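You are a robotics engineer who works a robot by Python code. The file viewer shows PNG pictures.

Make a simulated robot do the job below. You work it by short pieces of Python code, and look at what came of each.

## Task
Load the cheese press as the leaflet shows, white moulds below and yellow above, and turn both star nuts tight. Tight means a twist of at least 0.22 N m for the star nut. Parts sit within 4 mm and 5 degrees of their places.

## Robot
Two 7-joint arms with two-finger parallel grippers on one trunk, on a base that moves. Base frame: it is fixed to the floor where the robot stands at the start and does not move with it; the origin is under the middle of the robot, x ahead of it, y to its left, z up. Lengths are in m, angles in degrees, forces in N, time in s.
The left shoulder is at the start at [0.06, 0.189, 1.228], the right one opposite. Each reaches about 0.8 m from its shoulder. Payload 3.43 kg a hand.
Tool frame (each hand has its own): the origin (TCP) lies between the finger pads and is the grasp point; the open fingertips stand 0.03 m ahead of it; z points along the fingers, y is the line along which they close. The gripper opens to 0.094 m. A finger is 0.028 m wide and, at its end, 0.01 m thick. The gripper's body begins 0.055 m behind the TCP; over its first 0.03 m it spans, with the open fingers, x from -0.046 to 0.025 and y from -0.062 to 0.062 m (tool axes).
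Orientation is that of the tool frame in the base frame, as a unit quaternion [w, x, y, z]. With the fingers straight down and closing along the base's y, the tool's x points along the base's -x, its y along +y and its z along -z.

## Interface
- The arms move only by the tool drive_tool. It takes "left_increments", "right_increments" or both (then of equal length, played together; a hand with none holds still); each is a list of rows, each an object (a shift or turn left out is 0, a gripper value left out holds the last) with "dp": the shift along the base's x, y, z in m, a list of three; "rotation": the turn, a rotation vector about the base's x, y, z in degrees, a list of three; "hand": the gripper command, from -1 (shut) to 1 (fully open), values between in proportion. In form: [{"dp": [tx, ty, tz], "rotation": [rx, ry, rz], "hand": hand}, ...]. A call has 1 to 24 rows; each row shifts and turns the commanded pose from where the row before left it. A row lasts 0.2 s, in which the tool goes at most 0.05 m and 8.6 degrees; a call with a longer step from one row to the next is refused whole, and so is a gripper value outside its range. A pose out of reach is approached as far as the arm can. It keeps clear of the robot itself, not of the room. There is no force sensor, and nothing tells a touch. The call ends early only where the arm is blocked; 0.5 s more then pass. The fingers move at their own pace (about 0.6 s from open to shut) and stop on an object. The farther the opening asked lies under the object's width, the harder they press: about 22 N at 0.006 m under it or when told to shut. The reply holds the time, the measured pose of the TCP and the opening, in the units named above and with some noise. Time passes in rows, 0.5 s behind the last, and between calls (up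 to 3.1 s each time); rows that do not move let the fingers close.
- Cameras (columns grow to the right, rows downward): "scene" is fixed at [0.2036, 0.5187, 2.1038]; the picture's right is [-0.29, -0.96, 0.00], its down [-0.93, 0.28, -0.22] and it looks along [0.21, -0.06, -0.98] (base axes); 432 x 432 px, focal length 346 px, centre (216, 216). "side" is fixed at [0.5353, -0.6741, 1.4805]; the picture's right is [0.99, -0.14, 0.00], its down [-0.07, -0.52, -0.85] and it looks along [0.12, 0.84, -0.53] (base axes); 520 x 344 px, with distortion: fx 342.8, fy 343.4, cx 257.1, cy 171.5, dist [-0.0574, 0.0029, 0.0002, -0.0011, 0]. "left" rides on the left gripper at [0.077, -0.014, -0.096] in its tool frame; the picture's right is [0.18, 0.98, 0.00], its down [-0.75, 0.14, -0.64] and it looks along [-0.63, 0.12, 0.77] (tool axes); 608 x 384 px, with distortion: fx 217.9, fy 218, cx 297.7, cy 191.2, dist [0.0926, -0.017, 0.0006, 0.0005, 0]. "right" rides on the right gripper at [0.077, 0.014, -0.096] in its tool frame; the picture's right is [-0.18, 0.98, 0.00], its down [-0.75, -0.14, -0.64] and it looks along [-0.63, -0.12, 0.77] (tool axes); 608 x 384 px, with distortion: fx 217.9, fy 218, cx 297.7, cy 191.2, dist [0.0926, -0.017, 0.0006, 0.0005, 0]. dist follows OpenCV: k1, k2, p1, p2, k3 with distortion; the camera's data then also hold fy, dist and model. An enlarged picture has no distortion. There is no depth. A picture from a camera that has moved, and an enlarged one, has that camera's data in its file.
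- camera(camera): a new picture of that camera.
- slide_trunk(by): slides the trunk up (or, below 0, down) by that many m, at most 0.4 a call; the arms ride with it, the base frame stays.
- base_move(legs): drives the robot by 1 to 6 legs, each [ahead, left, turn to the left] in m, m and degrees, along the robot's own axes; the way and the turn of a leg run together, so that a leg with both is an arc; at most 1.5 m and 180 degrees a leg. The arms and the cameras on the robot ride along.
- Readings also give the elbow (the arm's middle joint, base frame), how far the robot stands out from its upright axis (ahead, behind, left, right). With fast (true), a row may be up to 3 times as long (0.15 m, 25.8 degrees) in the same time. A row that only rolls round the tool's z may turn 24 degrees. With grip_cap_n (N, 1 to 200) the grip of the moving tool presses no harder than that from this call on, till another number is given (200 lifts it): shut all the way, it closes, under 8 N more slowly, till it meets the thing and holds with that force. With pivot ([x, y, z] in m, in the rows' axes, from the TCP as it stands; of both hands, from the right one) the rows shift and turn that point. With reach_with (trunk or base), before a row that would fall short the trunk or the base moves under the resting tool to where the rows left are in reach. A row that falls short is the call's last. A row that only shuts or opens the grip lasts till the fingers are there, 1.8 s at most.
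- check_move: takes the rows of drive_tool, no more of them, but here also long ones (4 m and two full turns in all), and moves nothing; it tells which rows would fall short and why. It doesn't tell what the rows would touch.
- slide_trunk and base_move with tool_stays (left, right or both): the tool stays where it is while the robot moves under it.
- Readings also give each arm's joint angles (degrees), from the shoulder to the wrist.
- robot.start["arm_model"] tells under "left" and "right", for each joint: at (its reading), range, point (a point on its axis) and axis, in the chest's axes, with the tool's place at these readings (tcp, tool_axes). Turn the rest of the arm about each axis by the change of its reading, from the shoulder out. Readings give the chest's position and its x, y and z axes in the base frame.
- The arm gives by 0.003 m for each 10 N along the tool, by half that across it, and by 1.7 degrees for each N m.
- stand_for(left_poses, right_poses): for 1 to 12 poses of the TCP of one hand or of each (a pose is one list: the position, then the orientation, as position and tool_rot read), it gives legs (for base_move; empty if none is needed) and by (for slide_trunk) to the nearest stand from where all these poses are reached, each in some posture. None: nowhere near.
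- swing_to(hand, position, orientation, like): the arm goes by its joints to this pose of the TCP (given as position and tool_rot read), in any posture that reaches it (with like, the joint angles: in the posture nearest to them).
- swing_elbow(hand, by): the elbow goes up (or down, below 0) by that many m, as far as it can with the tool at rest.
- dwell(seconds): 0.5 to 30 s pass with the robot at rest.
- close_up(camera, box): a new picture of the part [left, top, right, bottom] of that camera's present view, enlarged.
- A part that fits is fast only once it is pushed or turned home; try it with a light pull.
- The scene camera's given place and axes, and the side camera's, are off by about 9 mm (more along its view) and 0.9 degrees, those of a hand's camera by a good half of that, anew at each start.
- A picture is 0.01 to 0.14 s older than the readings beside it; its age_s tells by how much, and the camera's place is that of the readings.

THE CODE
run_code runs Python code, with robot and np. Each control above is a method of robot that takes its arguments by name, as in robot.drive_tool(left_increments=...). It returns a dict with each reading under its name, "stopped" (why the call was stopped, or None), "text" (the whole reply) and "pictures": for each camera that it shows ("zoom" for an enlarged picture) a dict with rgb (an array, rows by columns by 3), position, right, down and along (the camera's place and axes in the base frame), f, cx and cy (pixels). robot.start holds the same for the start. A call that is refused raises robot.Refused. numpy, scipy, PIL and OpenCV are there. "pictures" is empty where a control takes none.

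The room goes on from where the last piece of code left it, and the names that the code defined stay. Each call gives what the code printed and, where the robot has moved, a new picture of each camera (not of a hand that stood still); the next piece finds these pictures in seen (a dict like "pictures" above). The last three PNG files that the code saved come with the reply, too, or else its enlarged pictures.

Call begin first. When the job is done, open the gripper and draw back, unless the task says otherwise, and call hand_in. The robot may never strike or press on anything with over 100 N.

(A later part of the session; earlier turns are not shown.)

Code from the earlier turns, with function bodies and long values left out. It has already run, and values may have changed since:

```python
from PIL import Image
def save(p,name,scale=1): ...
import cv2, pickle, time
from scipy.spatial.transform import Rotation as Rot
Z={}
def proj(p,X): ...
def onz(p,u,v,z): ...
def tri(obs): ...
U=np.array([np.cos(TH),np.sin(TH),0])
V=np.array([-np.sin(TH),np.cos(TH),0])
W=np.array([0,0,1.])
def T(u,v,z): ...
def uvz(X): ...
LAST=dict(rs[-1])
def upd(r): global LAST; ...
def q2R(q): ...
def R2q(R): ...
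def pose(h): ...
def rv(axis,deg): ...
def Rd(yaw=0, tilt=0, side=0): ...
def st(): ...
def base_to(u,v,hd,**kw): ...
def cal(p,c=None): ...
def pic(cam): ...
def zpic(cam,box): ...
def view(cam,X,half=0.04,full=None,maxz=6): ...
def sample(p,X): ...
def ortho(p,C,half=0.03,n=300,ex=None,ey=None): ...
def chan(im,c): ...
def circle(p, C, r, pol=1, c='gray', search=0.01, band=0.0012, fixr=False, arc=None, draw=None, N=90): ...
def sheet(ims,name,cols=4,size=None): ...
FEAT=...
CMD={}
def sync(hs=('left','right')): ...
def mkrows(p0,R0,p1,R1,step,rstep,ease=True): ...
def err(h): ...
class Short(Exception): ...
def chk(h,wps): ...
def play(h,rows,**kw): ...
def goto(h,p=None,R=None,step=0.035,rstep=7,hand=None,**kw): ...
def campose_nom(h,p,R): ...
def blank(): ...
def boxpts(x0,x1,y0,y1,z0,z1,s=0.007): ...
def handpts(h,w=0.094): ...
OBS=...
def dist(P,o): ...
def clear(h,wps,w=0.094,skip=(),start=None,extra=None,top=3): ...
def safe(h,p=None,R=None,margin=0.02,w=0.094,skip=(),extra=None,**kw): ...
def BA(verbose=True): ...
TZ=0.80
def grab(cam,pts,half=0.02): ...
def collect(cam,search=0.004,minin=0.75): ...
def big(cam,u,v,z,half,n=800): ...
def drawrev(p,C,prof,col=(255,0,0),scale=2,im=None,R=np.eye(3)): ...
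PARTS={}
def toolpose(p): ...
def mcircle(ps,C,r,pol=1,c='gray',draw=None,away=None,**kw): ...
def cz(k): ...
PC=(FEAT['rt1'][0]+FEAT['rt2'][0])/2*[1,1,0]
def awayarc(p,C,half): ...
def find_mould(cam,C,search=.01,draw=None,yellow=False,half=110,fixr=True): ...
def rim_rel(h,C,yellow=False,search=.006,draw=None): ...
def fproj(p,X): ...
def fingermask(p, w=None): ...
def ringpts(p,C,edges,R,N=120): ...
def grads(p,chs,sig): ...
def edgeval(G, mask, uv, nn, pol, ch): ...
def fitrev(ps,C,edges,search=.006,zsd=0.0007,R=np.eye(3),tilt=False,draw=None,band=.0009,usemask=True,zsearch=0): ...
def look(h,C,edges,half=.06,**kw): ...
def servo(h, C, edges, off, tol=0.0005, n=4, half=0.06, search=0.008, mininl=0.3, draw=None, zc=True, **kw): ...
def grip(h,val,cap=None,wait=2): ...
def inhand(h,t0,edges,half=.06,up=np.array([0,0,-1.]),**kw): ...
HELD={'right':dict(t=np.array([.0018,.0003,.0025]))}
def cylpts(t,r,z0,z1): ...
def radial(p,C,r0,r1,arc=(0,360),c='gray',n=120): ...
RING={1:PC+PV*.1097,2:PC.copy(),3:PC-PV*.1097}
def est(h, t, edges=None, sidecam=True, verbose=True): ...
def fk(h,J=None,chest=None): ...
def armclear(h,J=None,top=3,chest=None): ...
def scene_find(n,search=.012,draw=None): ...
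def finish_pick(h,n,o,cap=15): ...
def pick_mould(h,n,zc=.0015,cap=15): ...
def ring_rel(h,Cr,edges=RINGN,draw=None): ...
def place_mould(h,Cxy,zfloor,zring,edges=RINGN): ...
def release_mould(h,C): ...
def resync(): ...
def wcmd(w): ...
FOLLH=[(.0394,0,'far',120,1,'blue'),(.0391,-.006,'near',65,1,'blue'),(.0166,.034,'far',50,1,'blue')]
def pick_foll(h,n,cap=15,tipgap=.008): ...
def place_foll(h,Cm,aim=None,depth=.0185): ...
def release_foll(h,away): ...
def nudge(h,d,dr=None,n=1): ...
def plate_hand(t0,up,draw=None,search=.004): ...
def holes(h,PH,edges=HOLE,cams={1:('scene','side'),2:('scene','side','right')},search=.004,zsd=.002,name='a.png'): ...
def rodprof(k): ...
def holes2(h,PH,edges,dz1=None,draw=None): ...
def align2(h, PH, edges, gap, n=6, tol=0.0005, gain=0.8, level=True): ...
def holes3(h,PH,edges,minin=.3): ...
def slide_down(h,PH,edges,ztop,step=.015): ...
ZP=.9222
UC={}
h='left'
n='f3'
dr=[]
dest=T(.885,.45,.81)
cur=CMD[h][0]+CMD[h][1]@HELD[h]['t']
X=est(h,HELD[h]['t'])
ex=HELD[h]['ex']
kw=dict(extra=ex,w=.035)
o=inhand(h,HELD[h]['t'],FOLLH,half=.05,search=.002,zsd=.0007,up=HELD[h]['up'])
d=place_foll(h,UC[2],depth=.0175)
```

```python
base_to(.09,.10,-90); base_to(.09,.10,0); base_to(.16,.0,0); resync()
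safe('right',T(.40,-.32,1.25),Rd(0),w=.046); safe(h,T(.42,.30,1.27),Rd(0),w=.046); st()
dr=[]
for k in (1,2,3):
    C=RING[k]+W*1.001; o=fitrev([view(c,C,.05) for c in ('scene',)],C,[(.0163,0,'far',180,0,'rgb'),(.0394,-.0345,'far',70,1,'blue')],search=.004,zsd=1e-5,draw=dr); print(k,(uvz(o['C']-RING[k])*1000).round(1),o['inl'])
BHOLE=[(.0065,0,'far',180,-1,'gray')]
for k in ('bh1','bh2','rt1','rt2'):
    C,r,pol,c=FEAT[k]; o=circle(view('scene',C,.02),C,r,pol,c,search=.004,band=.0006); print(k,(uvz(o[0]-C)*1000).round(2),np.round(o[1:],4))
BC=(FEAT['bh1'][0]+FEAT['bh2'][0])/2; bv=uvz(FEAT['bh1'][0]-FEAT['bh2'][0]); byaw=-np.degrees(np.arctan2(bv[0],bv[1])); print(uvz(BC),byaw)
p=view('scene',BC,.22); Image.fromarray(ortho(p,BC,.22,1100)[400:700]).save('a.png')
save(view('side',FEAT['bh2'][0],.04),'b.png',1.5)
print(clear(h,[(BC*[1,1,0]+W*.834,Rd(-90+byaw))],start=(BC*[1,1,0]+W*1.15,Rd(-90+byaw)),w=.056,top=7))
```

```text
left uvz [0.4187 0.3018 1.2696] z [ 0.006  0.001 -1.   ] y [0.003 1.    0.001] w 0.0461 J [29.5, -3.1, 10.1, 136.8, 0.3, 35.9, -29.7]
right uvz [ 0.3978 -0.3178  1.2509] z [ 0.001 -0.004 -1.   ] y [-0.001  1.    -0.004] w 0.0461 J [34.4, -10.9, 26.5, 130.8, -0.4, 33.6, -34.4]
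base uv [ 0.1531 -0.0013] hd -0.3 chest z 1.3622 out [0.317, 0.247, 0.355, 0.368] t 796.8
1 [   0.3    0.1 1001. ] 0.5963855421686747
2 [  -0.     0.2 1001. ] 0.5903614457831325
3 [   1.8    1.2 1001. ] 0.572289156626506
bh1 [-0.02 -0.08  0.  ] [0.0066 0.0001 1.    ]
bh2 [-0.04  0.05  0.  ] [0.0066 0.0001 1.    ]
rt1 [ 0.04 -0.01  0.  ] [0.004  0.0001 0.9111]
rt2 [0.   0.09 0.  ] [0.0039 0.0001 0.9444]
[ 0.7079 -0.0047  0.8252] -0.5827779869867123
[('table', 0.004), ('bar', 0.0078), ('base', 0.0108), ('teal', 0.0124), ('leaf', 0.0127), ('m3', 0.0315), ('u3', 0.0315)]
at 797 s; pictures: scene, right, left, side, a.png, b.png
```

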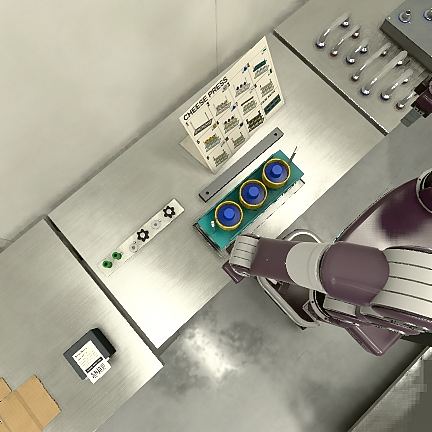

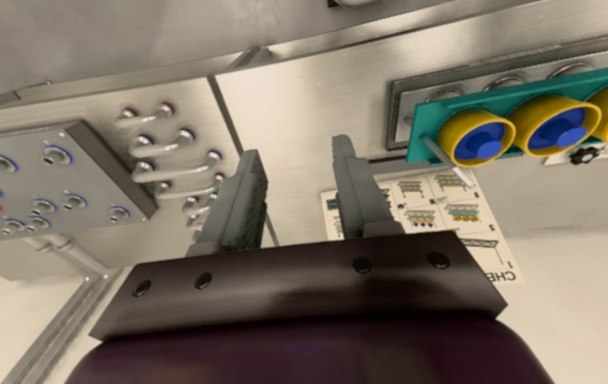

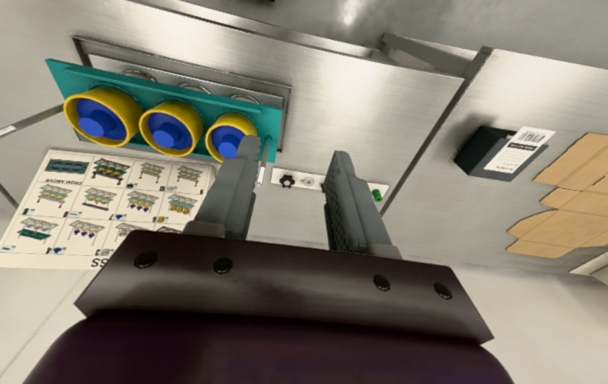

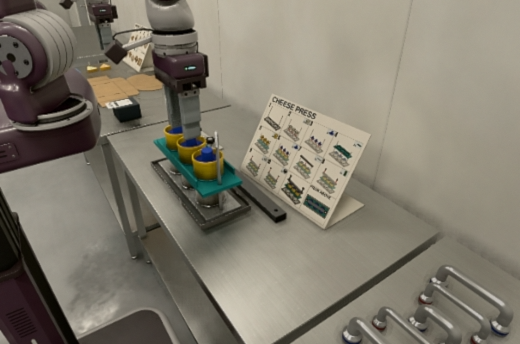

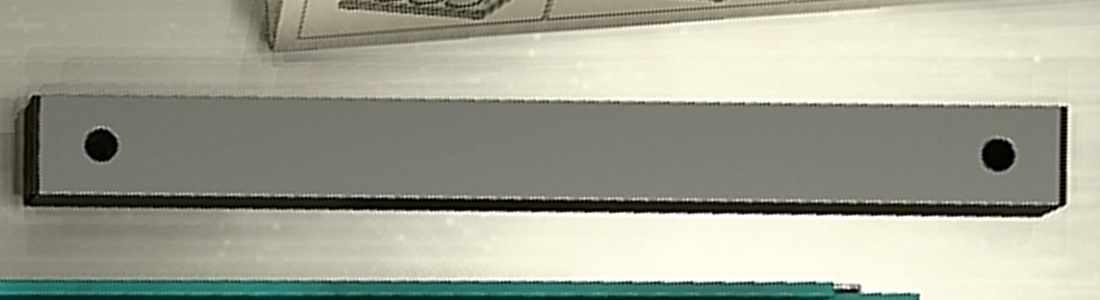

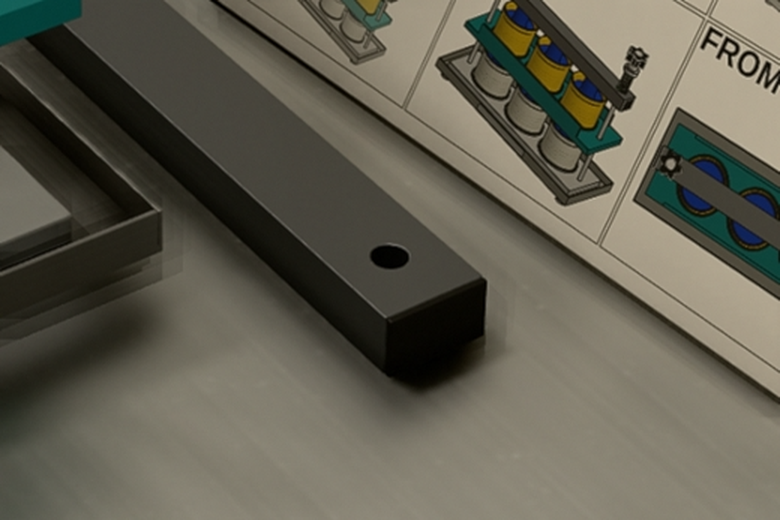

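```python
safe(h,T(.50,.20,1.25),Rd(-45),w=.052,hand=wcmd(.052))
upd(robot.slide_trunk(by=-.07)); resync()
RB=Rd(-90+byaw)
safe(h,T(.66,.0,1.16),RB,w=.052)
dr=[]
for k in (1,2,3):
    C=RING[k]+W*1.001; o=fitrev([view(c,C,.03) for c in ('scene','side')] if k!=3 else [view(c,C,.03) for c in ('side',)],C,[(.0163,0,'far',180,0,'rgb')],search=.003,zsd=.002 if k!=3 else 1e-5,draw=dr); print(k,(uvz(o['C']-RING[k])*1000).round(1),o['inl'])
safe(h,BC*[1,1,0]+W*1.08,w=.052,margin=.012); print(armclear(h))
safe(h,BC*[1,1,0]+W*.95,w=.052,margin=.008,step=.02); print(armclear(h)); st()
upd(robot.dwell(seconds=1.5)); X=est(h,np.zeros(3))
f=pic(h); im=cv2.resize(f['rgb'],None,fx=2,fy=2); bx=rv(W,byaw)
for s in (-1,1):
    for q in proj(f,[BC+bx@(U*.0198*s+V*v) for v in np.arange(-.2,.1,.01)]): cv2.circle(im,(int(q[0]*2),int(q[1]*2)),2,(255,0,0),-1)
Image.fromarray(im).save('a.png'); save(view('side',BC+W*.1,.13),'b.png',2)
```

```text
1 [   0.1    0.3 1000. ] 0.4125
2 [   0.     0.6 1000.8] 0.3333333333333333
3 [   0.9   -1.5 1001. ] 0.55
[('rod2', 0.211), ('leaf', 0.257), ('uk3', 0.267)]
[('rod2', 0.131), ('u3', 0.155), ('uk3', 0.156)]
left uvz [ 0.7076 -0.0032  0.9479] z [-0.008  0.002 -1.   ] y [ 1.    -0.015 -0.008] w 0.0523 J [-21.0, 75.5, 4.6, 55.9, 0.2, 44.3, -69.7]
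right uvz [ 0.3984 -0.3192  1.1806] z [-0.001 -0.006 -1.   ] y [-0.001  1.    -0.006] w 0.0461 J [34.5, -11.3, 27.0, 130.6, -0.3, 33.6, -34.5]
base uv [ 0.1531 -0.0013] hd -0.3 chest z 1.2921 out [0.607, 0.247, 0.272, 0.37] t 807.2
  est [ 0.7064 -0.0055  0.9483] cam [ 0.7057 -0.0067  0.9485] tcp [ 0.7079 -0.0033  0.9478]
at 809 s; pictures: scene, right, left, side, a.png, b.png
```

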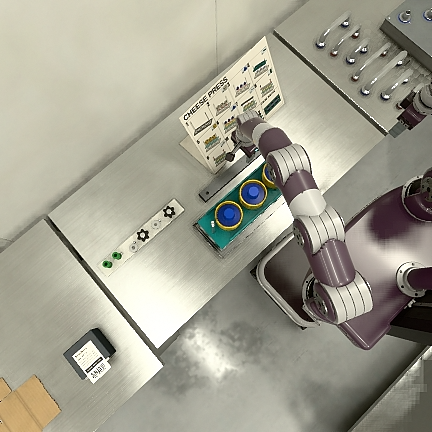

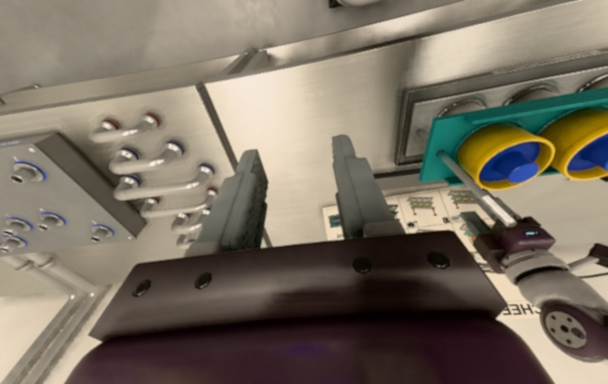

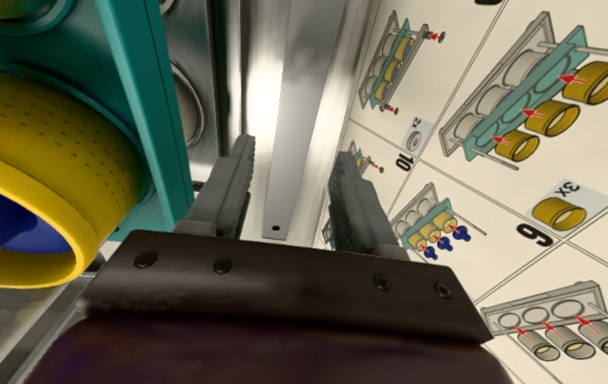

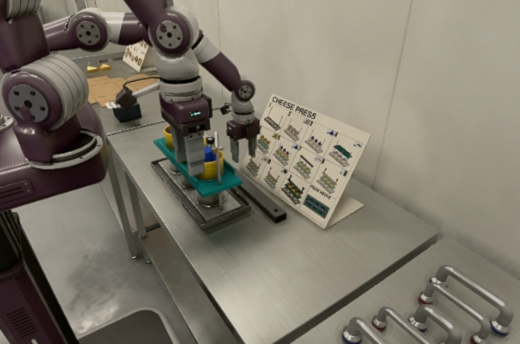

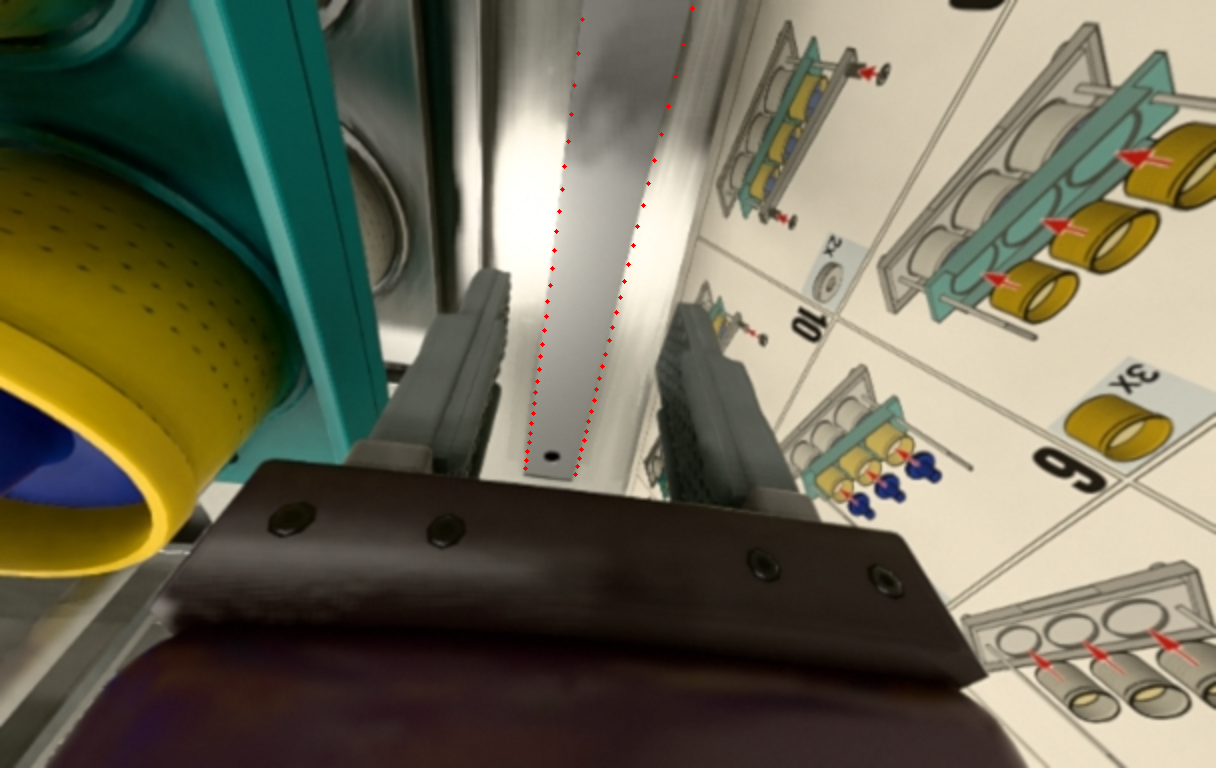

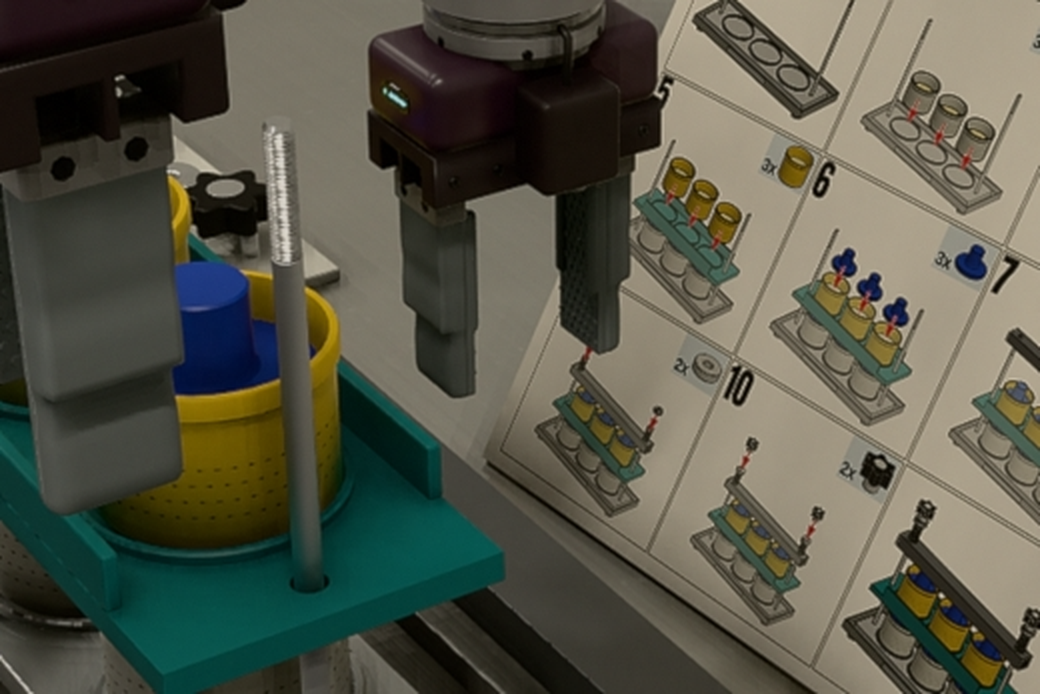

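```python
def estR(h):
    tp,tR=toolpose(pic(h)); p,R=pose(h); return Rot.from_matrix([tR,tR,R]).mean().as_matrix()
def fixpose(h,p,R,gain=1.,n=3):
    X=est(h,np.zeros(3),verbose=False); dr_=np.degrees(Rot.from_matrix(R@estR(h).T).as_rotvec()); d=p-X
    print('  fix',(uvz(d)*1000).round(1),uvz(dr_).round(2)); nudge(h,d*[gain,gain,1],dr_*gain,n=n)
G=BC*[1,1,0]+U*.0008
fixpose(h,G+W*.89,RB); print(armclear(h))
fixpose(h,G+W*.86,RB,.6); print(armclear(h))
fixpose(h,G+W*.834,RB,.6); print(armclear(h)); est(h,np.zeros(3)); st()
print(grip(h,-1,200,wait=3))
tp,tR=toolpose(pic(h)); X=est(h,np.zeros(3))
ps={k:circle(view('scene',FEAT[k][0],.02),FEAT[k][0],.0066,-1,'gray',search=.005) for k in ('bh1','bh2')}
for k in ps: print(k,uvz(ps[k][0]),ps[k][1:])
BH={1:tR.T@(ps['bh1'][0]-X),2:tR.T@(ps['bh2'][0]-X)}; print(BH)
nudge(h,W*.01,n=4); print(err(h)); nudge(h,W*.015,n=4); print(err(h),LAST['left_gripper_width'])
save(view('side',BC+W*.03-V*.08,.13),'a.png',2)
```

```text
fix [  2.3   0.9 -58.3] [-0.03 -0.38  0.22]
[('u3', 0.106), ('rod2', 0.108), ('uk3', 0.114)]
  fix [ -0.2   0.1 -29.5] [-0.13  0.09  0.19]
[('u3', 0.086), ('uk3', 0.095), ('rod2', 0.099)]
  fix [  0.1  -1.  -26.1] [-0.17  0.15  0.29]
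[('u3', 0.068), ('uk3', 0.076), ('teal', 0.083)]
  est [ 0.7069 -0.0044  0.8352] cam [ 0.7069 -0.0047  0.8354] tcp [ 0.707  -0.0037  0.8349] 
left uvz [ 0.707  -0.0037  0.8349] z [-0.     0.004 -1.   ] y [ 1.    -0.005 -0.   ] w 0.0523 J [-21.0, 102.1, -2.0, 32.2, -0.3, 47.6, -68.8]
right uvz [ 0.3985 -0.3192  1.1806] z [-0.001 -0.006 -1.   ] y [-0.001  1.    -0.006] w 0.0461 J [34.5, -11.3, 27.0, 130.6, -0.3, 33.6, -34.5]
base uv [ 0.1531 -0.0013] hd -0.3 chest z 1.2921 out [0.606, 0.247, 0.272, 0.37] t 812.0
0.0399
  est [ 0.7075 -0.0049  0.8343] cam [ 0.7076 -0.0056  0.834 ] tcp [ 0.7074 -0.0034  0.8349] 
bh1 [0.709  0.175  0.8256] (np.float64(0.006632535268056659), 7.302624737068209e-05, np.float64(1.0))
bh2 [ 0.706  -0.184   0.8248] (np.float64(0.006630368337709147), 0.00010200752694440803, np.float64(0.9777777777777777))
{1: array([ 0.18  , -0.0001,  0.0081]), 2: array([-0.1791,  0.    ,  0.0101])}
(array([-1.8178,  0.9209, -1.4517]), array([-0.0106,  0.3631, -0.2024]))
(array([-1.2298,  0.5283, -2.1517]), array([ 0.0504,  0.2661, -0.2021])) 0.0399
at 816 s; pictures: scene, left, side, a.png
```

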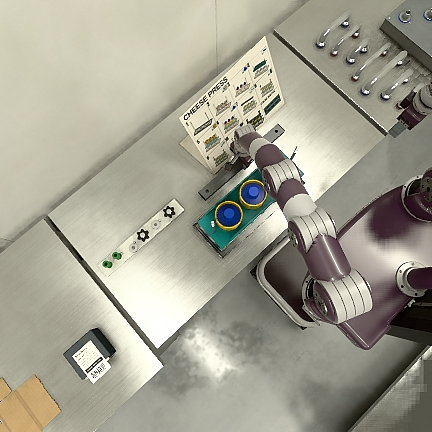

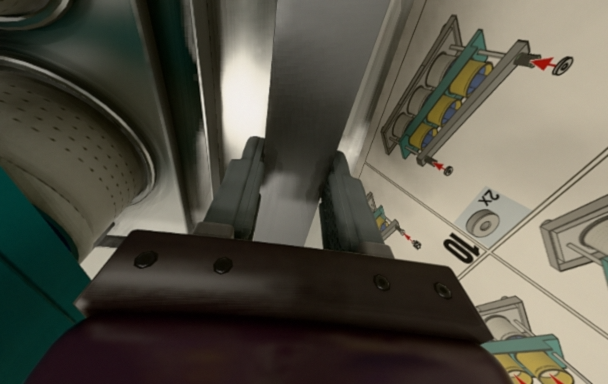

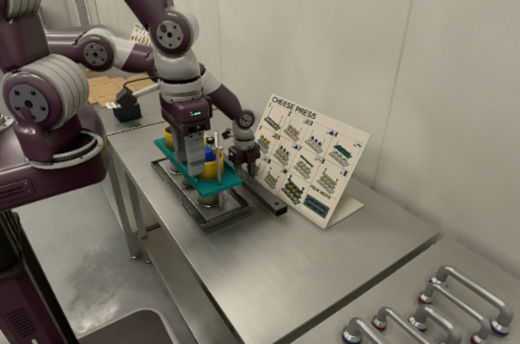

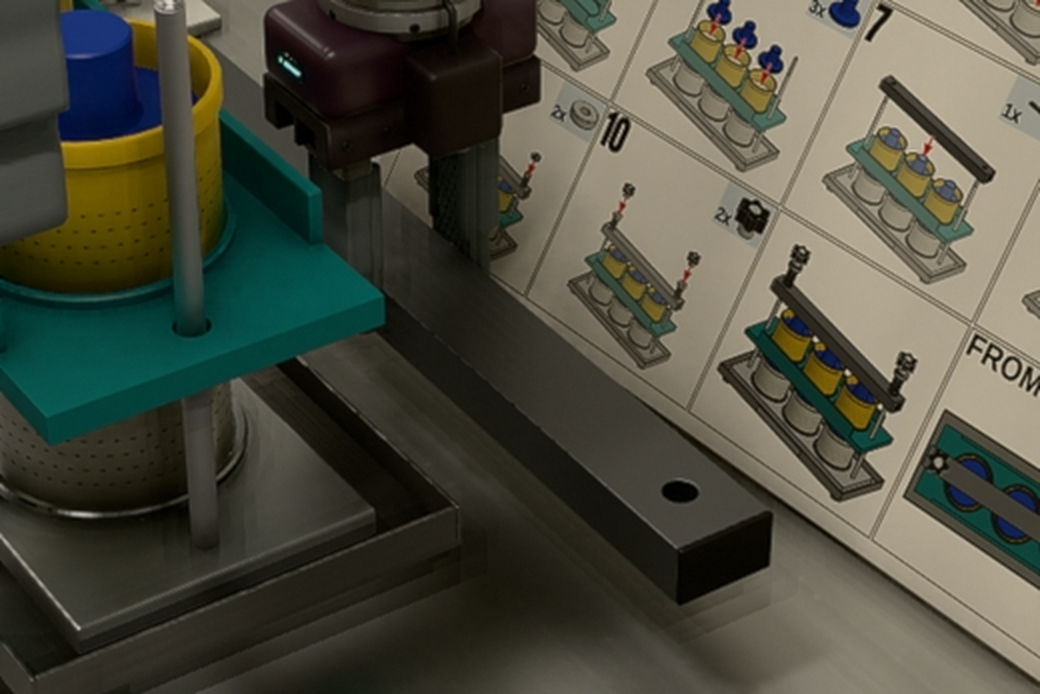

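```python
OBS.pop('bar'); exB=boxpts(-.207,.207,-.021,.021,.009,.034,.01); kwB=dict(extra=exB,w=.04,step=.018,rstep=3)
safe(h,CMD[h][0]*[1,1,0]+W*1.03,margin=.008,**kwB)
upd(robot.slide_trunk(by=.09)); resync()
safe(h,CMD[h][0]*[1,1,0]+W*1.16,margin=.008,**kwB)
safe(h,T(.5696,.087,1.16),Rd(-90),margin=.02,**kwB)
safe('right',T(.36,-.34,1.05),Rd(0),w=.046); st()
ims=[]
for k in (1,2):
    X=est(h,BH[k],verbose=False); print(k,uvz(X))
    for c in ('scene','side'):
        ims.append(ortho(view(c,X,.03),X,.025,300))
sheet(ims,'a.png',4)
```

```text
left uvz [0.5689 0.0883 1.1614] z [ 0.002  0.001 -1.   ] y [ 1.    -0.     0.002] w 0.0399 J [-15.5, 36.1, 4.5, 115.0, -0.3, 24.3, -74.1]
right uvz [ 0.3593 -0.3407  1.0513] z [-0.005  0.003 -1.   ] y [-0.001  1.     0.003] w 0.0461 J [45.7, 2.9, 76.2, 100.2, -3.6, 0.8, -42.4]
base uv [ 0.1531 -0.0013] hd -0.3 chest z 1.3719 out [0.465, 0.247, 0.269, 0.4] t 827.2
1 [0.5688 0.2666 1.1533]
2 [ 0.5686 -0.0925  1.1513]
at 827 s; pictures: scene, right, left, side, a.png
```

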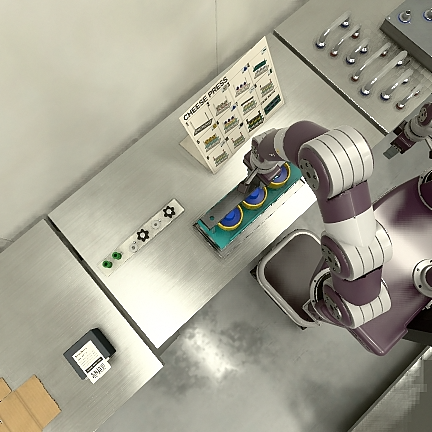

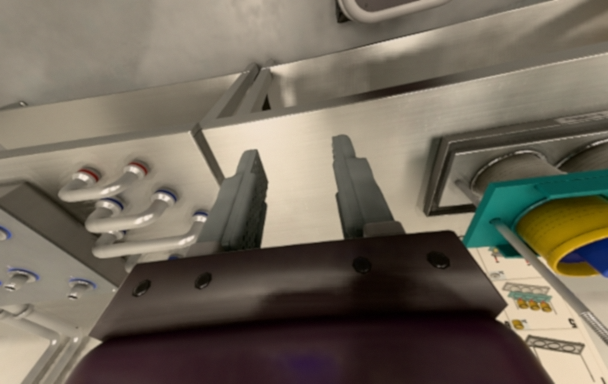

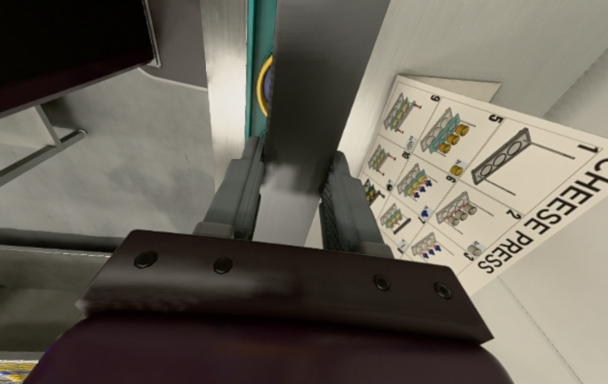

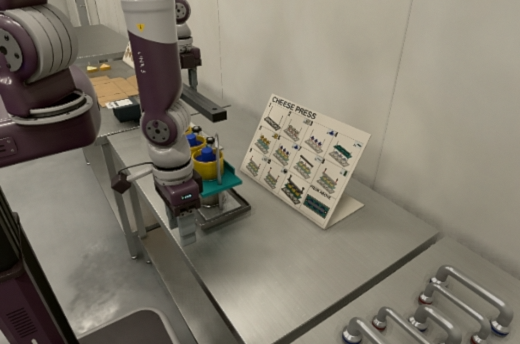

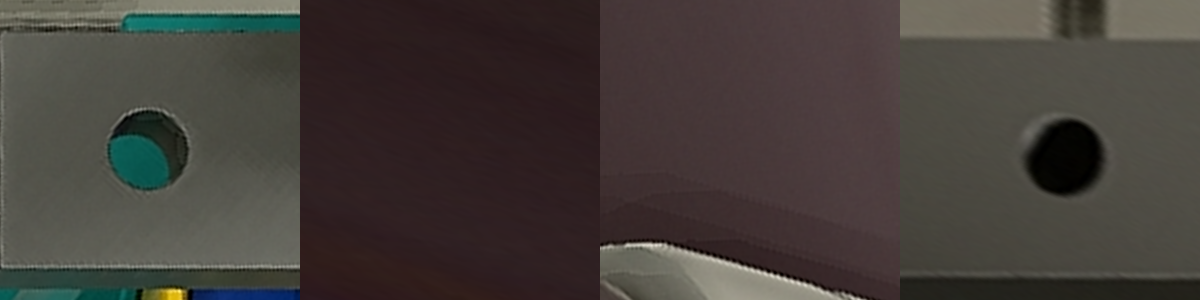

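```python
base_to(.14,.16,0,tool_stays='left'); resync()
safe('right',T(.33,-.25,1.05),Rd(0),w=.046)
nudge(h,-W*.025,n=4)
ims=[]
for k in (1,2):
    X=est(h,BH[k],verbose=False); print(k,uvz(X))
    for c in ('scene','side'):
        ims.append(ortho(view(c,X,.03),X,.025,300))
sheet(ims,'a.png',4)
```

```text
1 [0.57   0.2629 1.128 ]
2 [ 0.5696 -0.0961  1.1251]
at 834 s; pictures: scene, right, left, side, a.png
```

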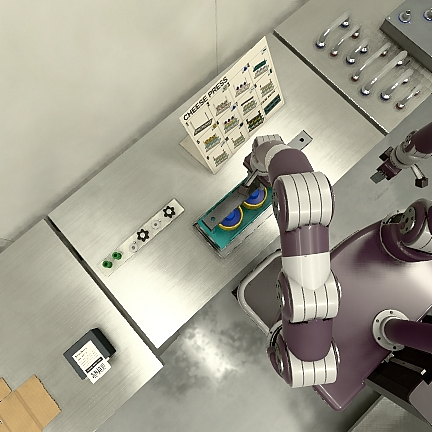

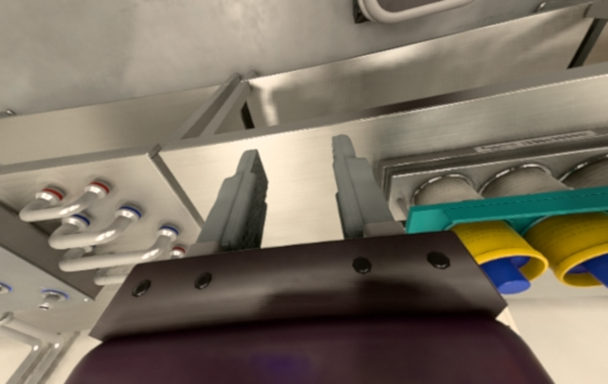

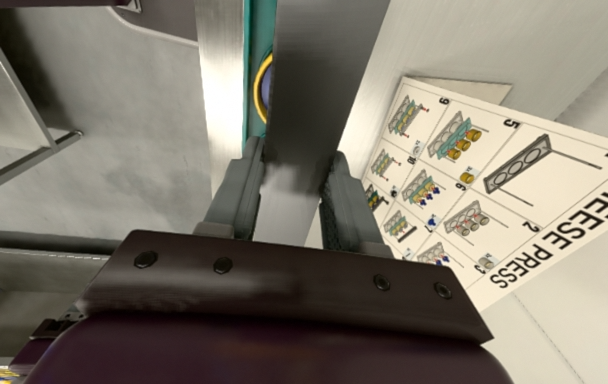

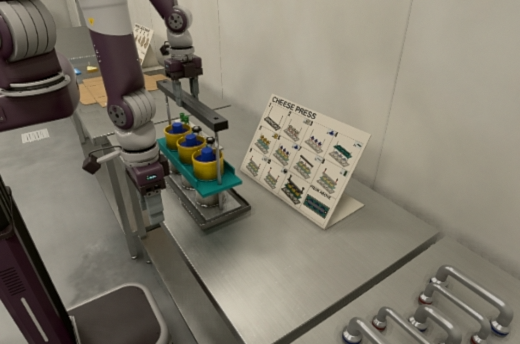

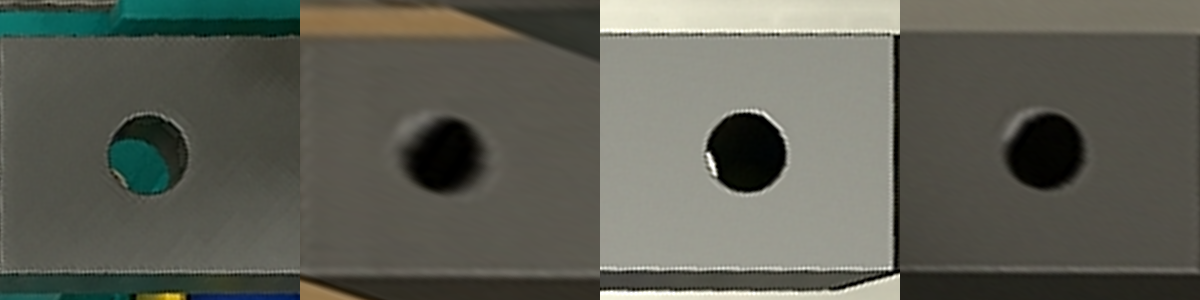

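```python
BHOLE=[(.0066,0,'far',180,0,'rgb')]
def holes2(h,PH,edges,dz1=None,draw=None):
    os_=[]
    for k in (1,2):
        X=est(h,PH[k],verbose=False); os_.append(fitrev([view(c,X,.015) for c in ('scene','side')],X,edges,search=.004,zsd=.003,zsearch=.003,draw=draw))
    o1,o2=os_; e1=FEAT['rt1'][0]-o1['C']; e2=FEAT['rt2'][0]-o2['C']
    print('  e1',(uvz(e1)*1000).round(2),'e2',(uvz(e2)*1000).round(2),'inl',round(o1['inl'],2),round(o2['inl'],2),'len',round(np.linalg.norm(o1['C']-o2['C']),4))
    if min(o1['inl'],o2['inl'])<.4: raise Short('hole fit')
    return e1,e2
e1,e2=align2(h,BH,BHOLE,.029,gain=.7,tol=.0006)
assert max(np.linalg.norm(e1[:2]),np.linalg.norm(e2[:2]))<.001
for dz in (.0035,.004,.005):
    nudge(h,-W*dz,n=2); e1,e2=holes2(h,BH,BHOLE)
    if max(np.linalg.norm(e1[:2]),np.linalg.norm(e2[:2]))>.0018: break
print(err(h))
ims=[ortho(view('scene',FEAT[k][0],.03),FEAT[k][0],.02,400) for k in ('rt1','rt2')]; sheet(ims,'a.png')
```

```text
e1 [  0.12   3.18 -39.52] e2 [ -0.6    3.09 -36.62] inl 0.78 0.8 len 0.3587
  e1 [  0.37   0.17 -29.67] e2 [ -0.29   0.16 -26.51] inl 0.81 0.79 len 0.3588
  e1 [  0.66  -0.23 -26.58] e2 [  0.07  -0.3  -23.37] inl 0.79 0.86 len 0.3588
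  e1 [  0.73  -0.3  -22.81] e2 [  0.04  -0.25 -19.56] inl 0.83 0.94 len 0.3589
  e1 [  0.58  -0.29 -17.9 ] e2 [ -0.05  -0.41 -14.66] inl 0.8 0.92 len 0.3587
(array([-0.7197,  1.3222,  0.2862]), array([ 0.326 , -0.046 ,  0.0159]))
at 838 s; pictures: scene, left, side, a.png
```

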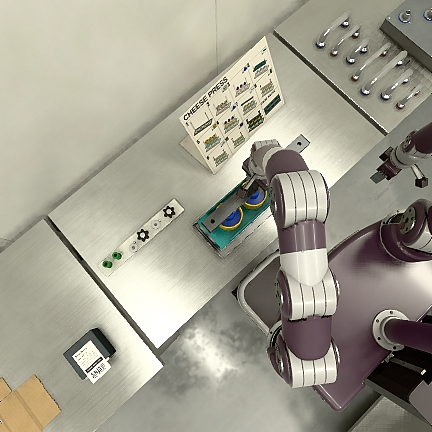

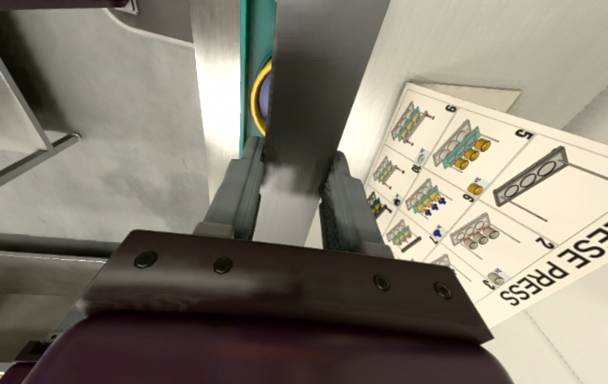

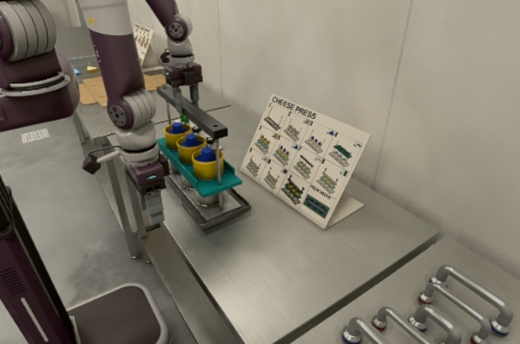

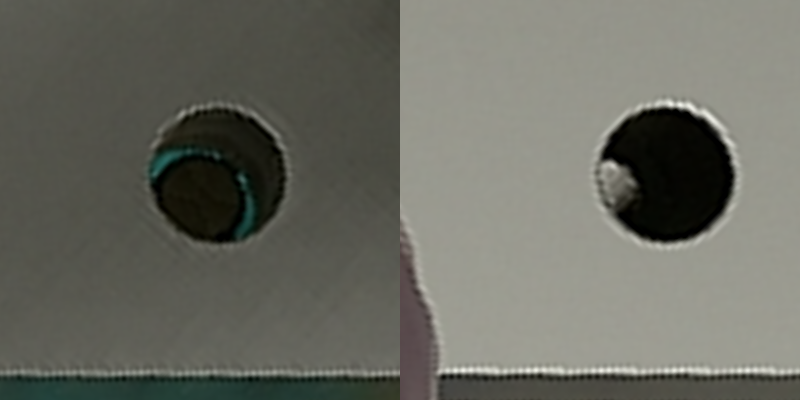

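```python
def holes4(h,PH,edges):
    os_=[]
    for k in (1,2):
        X=est(h,PH[k],verbose=False); os_.append(fitrev([view(c,X,.015) for c in ('scene','side')],X,edges,search=.002,zsd=.002,zsearch=.002))
    o1,o2=os_; e1=FEAT['rt1'][0]-o1['C']; e2=FEAT['rt2'][0]-o2['C']; ok=min(o1['inl'],o2['inl'])>.3 and abs(np.linalg.norm(o1['C']-o2['C'])-.3588)<.0007
    print('  z',round(o1['C'][2],4),round(o2['C'][2],4),'e1',(uvz(e1)*1000).round(1)[:2],'e2',(uvz(e2)*1000).round(1)[:2],'inl',round(o1['inl'],2),round(o2['inl'],2),ok,'err',err(h)[0].round(1),err(h)[1].round(2))
    return e1,e2,ok,(o1['C'][2]+o2['C'][2])/2
nudge(h,-W*.008,U*-.3,n=3); e1,e2,ok,z=holes4(h,BH,BHOLE)
for i in range(12):
    z=(est(h,BH[1],verbose=False)+est(h,BH[2],verbose=False))[2]/2
    if z<1.0305: break
    nudge(h,((e1+e2)/2*[.4,.4,0] if ok else 0)-W*min(.012,z-1.029),n=3); e1,e2,ok,z=holes4(h,BH,BHOLE)
    if err(h)[0][2]>4 or np.abs(err(h)[1]).max()>1.2: print('resisting'); break
save(view('side',PC+W*1.0,.16),'a.png',2)
```

```text
z 1.0968 1.0973 e1 [ 0.5 -0.4] e2 [-0.2 -0.3] inl 0.78 0.84 True err [-0.5  2.2  1.8] [-0.04 -0.06  0.02]
  z 1.0847 1.086 e1 [ 0.5 -0.7] e2 [-0.  -1.2] inl 0.54 0.52 True err [-1.3  2.4  0.1] [ 0.02 -0.16  0.02]
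  z 1.0723 1.0733 e1 [ 0.2 -0.1] e2 [-0.4 -0.6] inl 0.4 0.48 True err [-0.1  2.5  0.7] [-0.04 -0.06  0.02]
  z 1.0615 1.0618 e1 [0.5 1.6] e2 [-0.4  1.8] inl 0.45 0.49 True err [-1.4  1.2  2.2] [ 0.02 -0.16  0.02]
  z 1.0485 1.0489 e1 [ 0.3 -0. ] e2 [-0.5 -0.2] inl 0.39 0.45 True err [0.2 2.1 1.3] [-0.04 -0.06  0.02]
  z 1.0371 1.0375 e1 [ 0.8 -0.6] e2 [ 0.  -0.7] inl 0.57 0.73 True err [-1.3  2.4  0.9] [-0.04 -0.06  0.02]
  z 1.0289 1.0294 e1 [0.9 0.5] e2 [0.1 0.4] inl 0.62 0.7 True err [-1.4  1.9  1.1] [-0.04 -0.06  0.02]
at 845 s; pictures: scene, left, side, a.png
```

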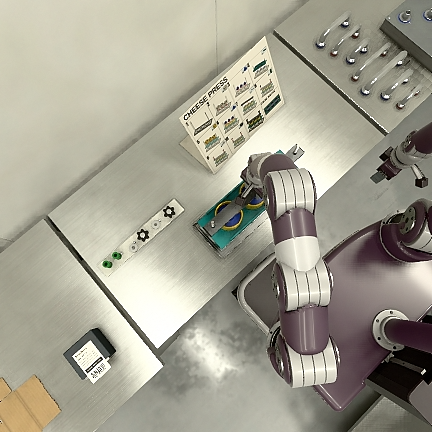

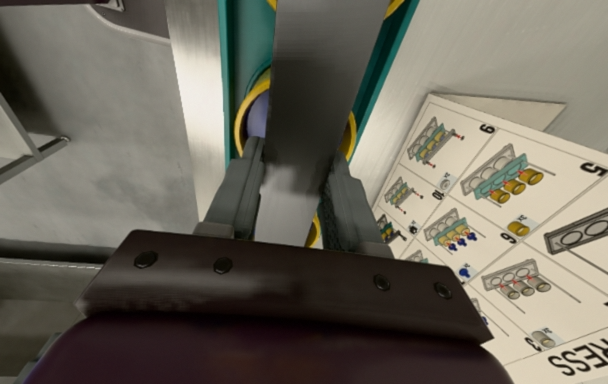

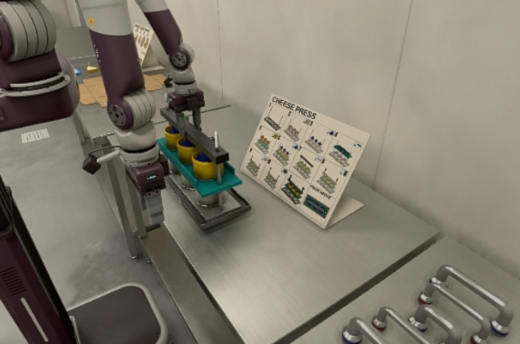

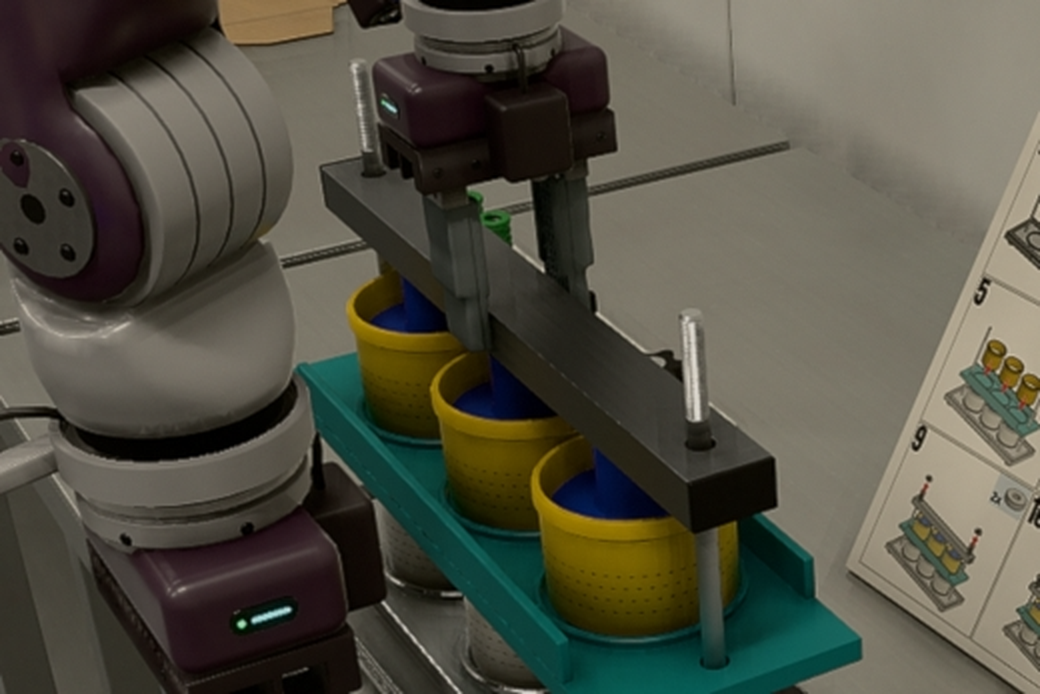

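```python
zp=None
for i in range(6):
    nudge(h,-W*.0015); e1,e2,ok,z=holes4(h,BH,BHOLE)
    if zp is not None and zp-z<.0003 and z<1.027: break
    zp=z
ZBAR=z
nudge(h,W*.0007); print(grip(h,wcmd(.056))); goto(h,CMD[h][0]+W*.045,step=.015)
OBS['bar']=('box',(.548,-.12,1.0),(.59,.294,ZBAR))
safe(h,CMD[h][0]*[1,1,0]+W*1.17,w=.056,margin=.005)
safe(h,T(.45,.42,1.17),Rd(0),w=.056)
for k in (1,2):
    X=FEAT['rt%d'%k][0]*[1,1,0]+W*ZBAR; o=fitrev([view(c,X,.015) for c in ('scene','side')],X,BHOLE,search=.002,zsd=.002,zsearch=.002); print(k,(uvz(o['C']-X)*1000).round(2),o['inl'],ZBAR)
Z['rack_top']=view('scene',T(.75,.47,.83),.19); Image.fromarray(ortho(Z['rack_top'],T(.75,.475,.815),.2,1200)[450:750]).save('a.png')
```

```text
z 1.027 1.0276 e1 [0.2 0.8] e2 [-0.7  0.7] inl 0.65 0.72 True err [-0.4  1.7  0.4] [-0.04 -0.06  0.02]
  z 1.0263 1.0269 e1 [0.2 0.8] e2 [-0.6  0.7] inl 0.62 0.73 True err [-0.1  1.1  2.2] [-0.04 -0.06  0.02]
  z 1.0254 1.026 e1 [0.4 0.6] e2 [-0.4  0.4] inl 0.58 0.75 True err [-0.5  2.2  1.9] [ 0.02 -0.16  0.02]
  z 1.0254 1.0247 e1 [0.4 0.5] e2 [-0.6  0.4] inl 0.6 0.72 True err [-0.3  2.1  2.9] [ 0.21 -0.04  0.02]
  z 1.0256 1.0247 e1 [0.3 0.5] e2 [-0.6  0.5] inl 0.65 0.75 True err [-0.2  2.   4.4] [ 0.21 -0.04  0.02]
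0.0559
1 [-0.31 -0.6   0.49] 0.6291666666666667 1.0251170989152094
2 [ 0.61 -0.47 -0.47] 0.7125 1.0251170989152094
at 855 s; pictures: scene, left, side, a.png
```

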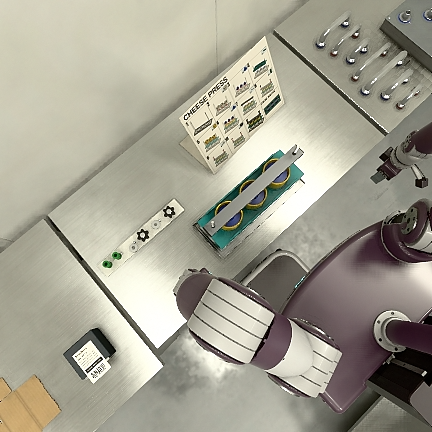

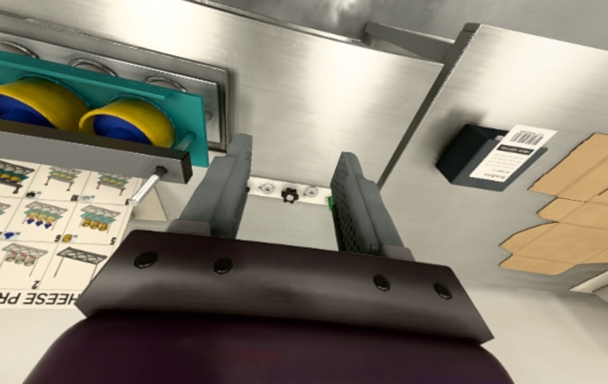

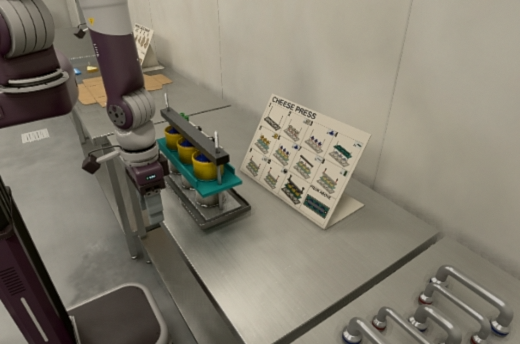

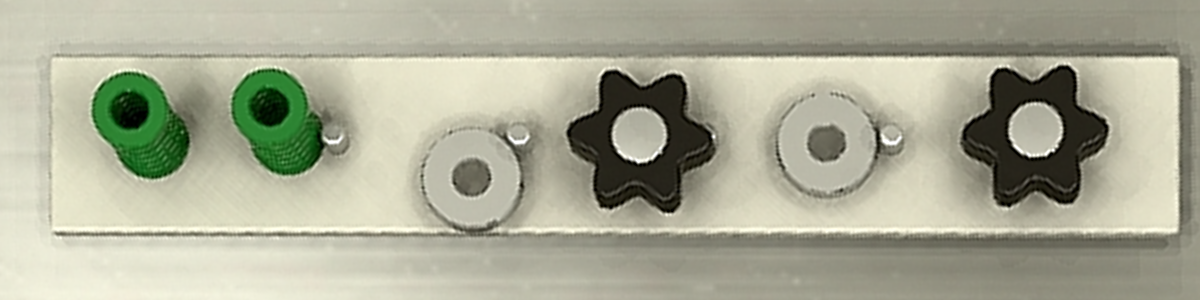

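```python
safe(h,T(.45,.42,1.22),w=.056); safe('right',T(.36,-.10,1.2),Rd(0),w=.046)
base_to(.175,.40,0); upd(robot.slide_trunk(by=-.09)); resync(); st()
SP={'s1':T(.7555,.627,.85),'s2':T(.7555,.581,.85),'wa1':T(.752,.400,.813),'wa2':T(.740,.518,.813)}
scn={k:view('scene',C,.025) for k,C in SP.items()}
safe(h,T(.66,.58,.93),Rd(0,10),w=.056)
v1={k:view(h,C-W*(.02 if k[0]=='s' else 0),.035) for k,C in SP.items()}
v1['nut2']=view(h,FEAT['nut2'][0]-W*.015,.035)
sheet([v1[k]['rgb'] for k in ('s1','s2','wa2','nut2')],'a.png',2)
```

```text
left uvz [0.4862 0.6598 1.1296] z [ 0.     0.002 -1.   ] y [-0.003  1.     0.002] w 0.0559 J [17.2, 8.7, 22.6, 129.2, 0.0, 19.4, -16.9]
right uvz [0.3959 0.1401 1.1111] z [-0.002  0.    -1.   ] y [-0.001  1.     0.   ] w 0.0461 J [22.4, -12.6, 46.0, 134.2, 0.1, 12.5, -22.8]
base uv [0.1773 0.3978] hd -0.1 chest z 1.3032 out [0.357, 0.257, 0.314, 0.303] t 863.6
at 866 s; pictures: scene, right, left, side, a.png
```

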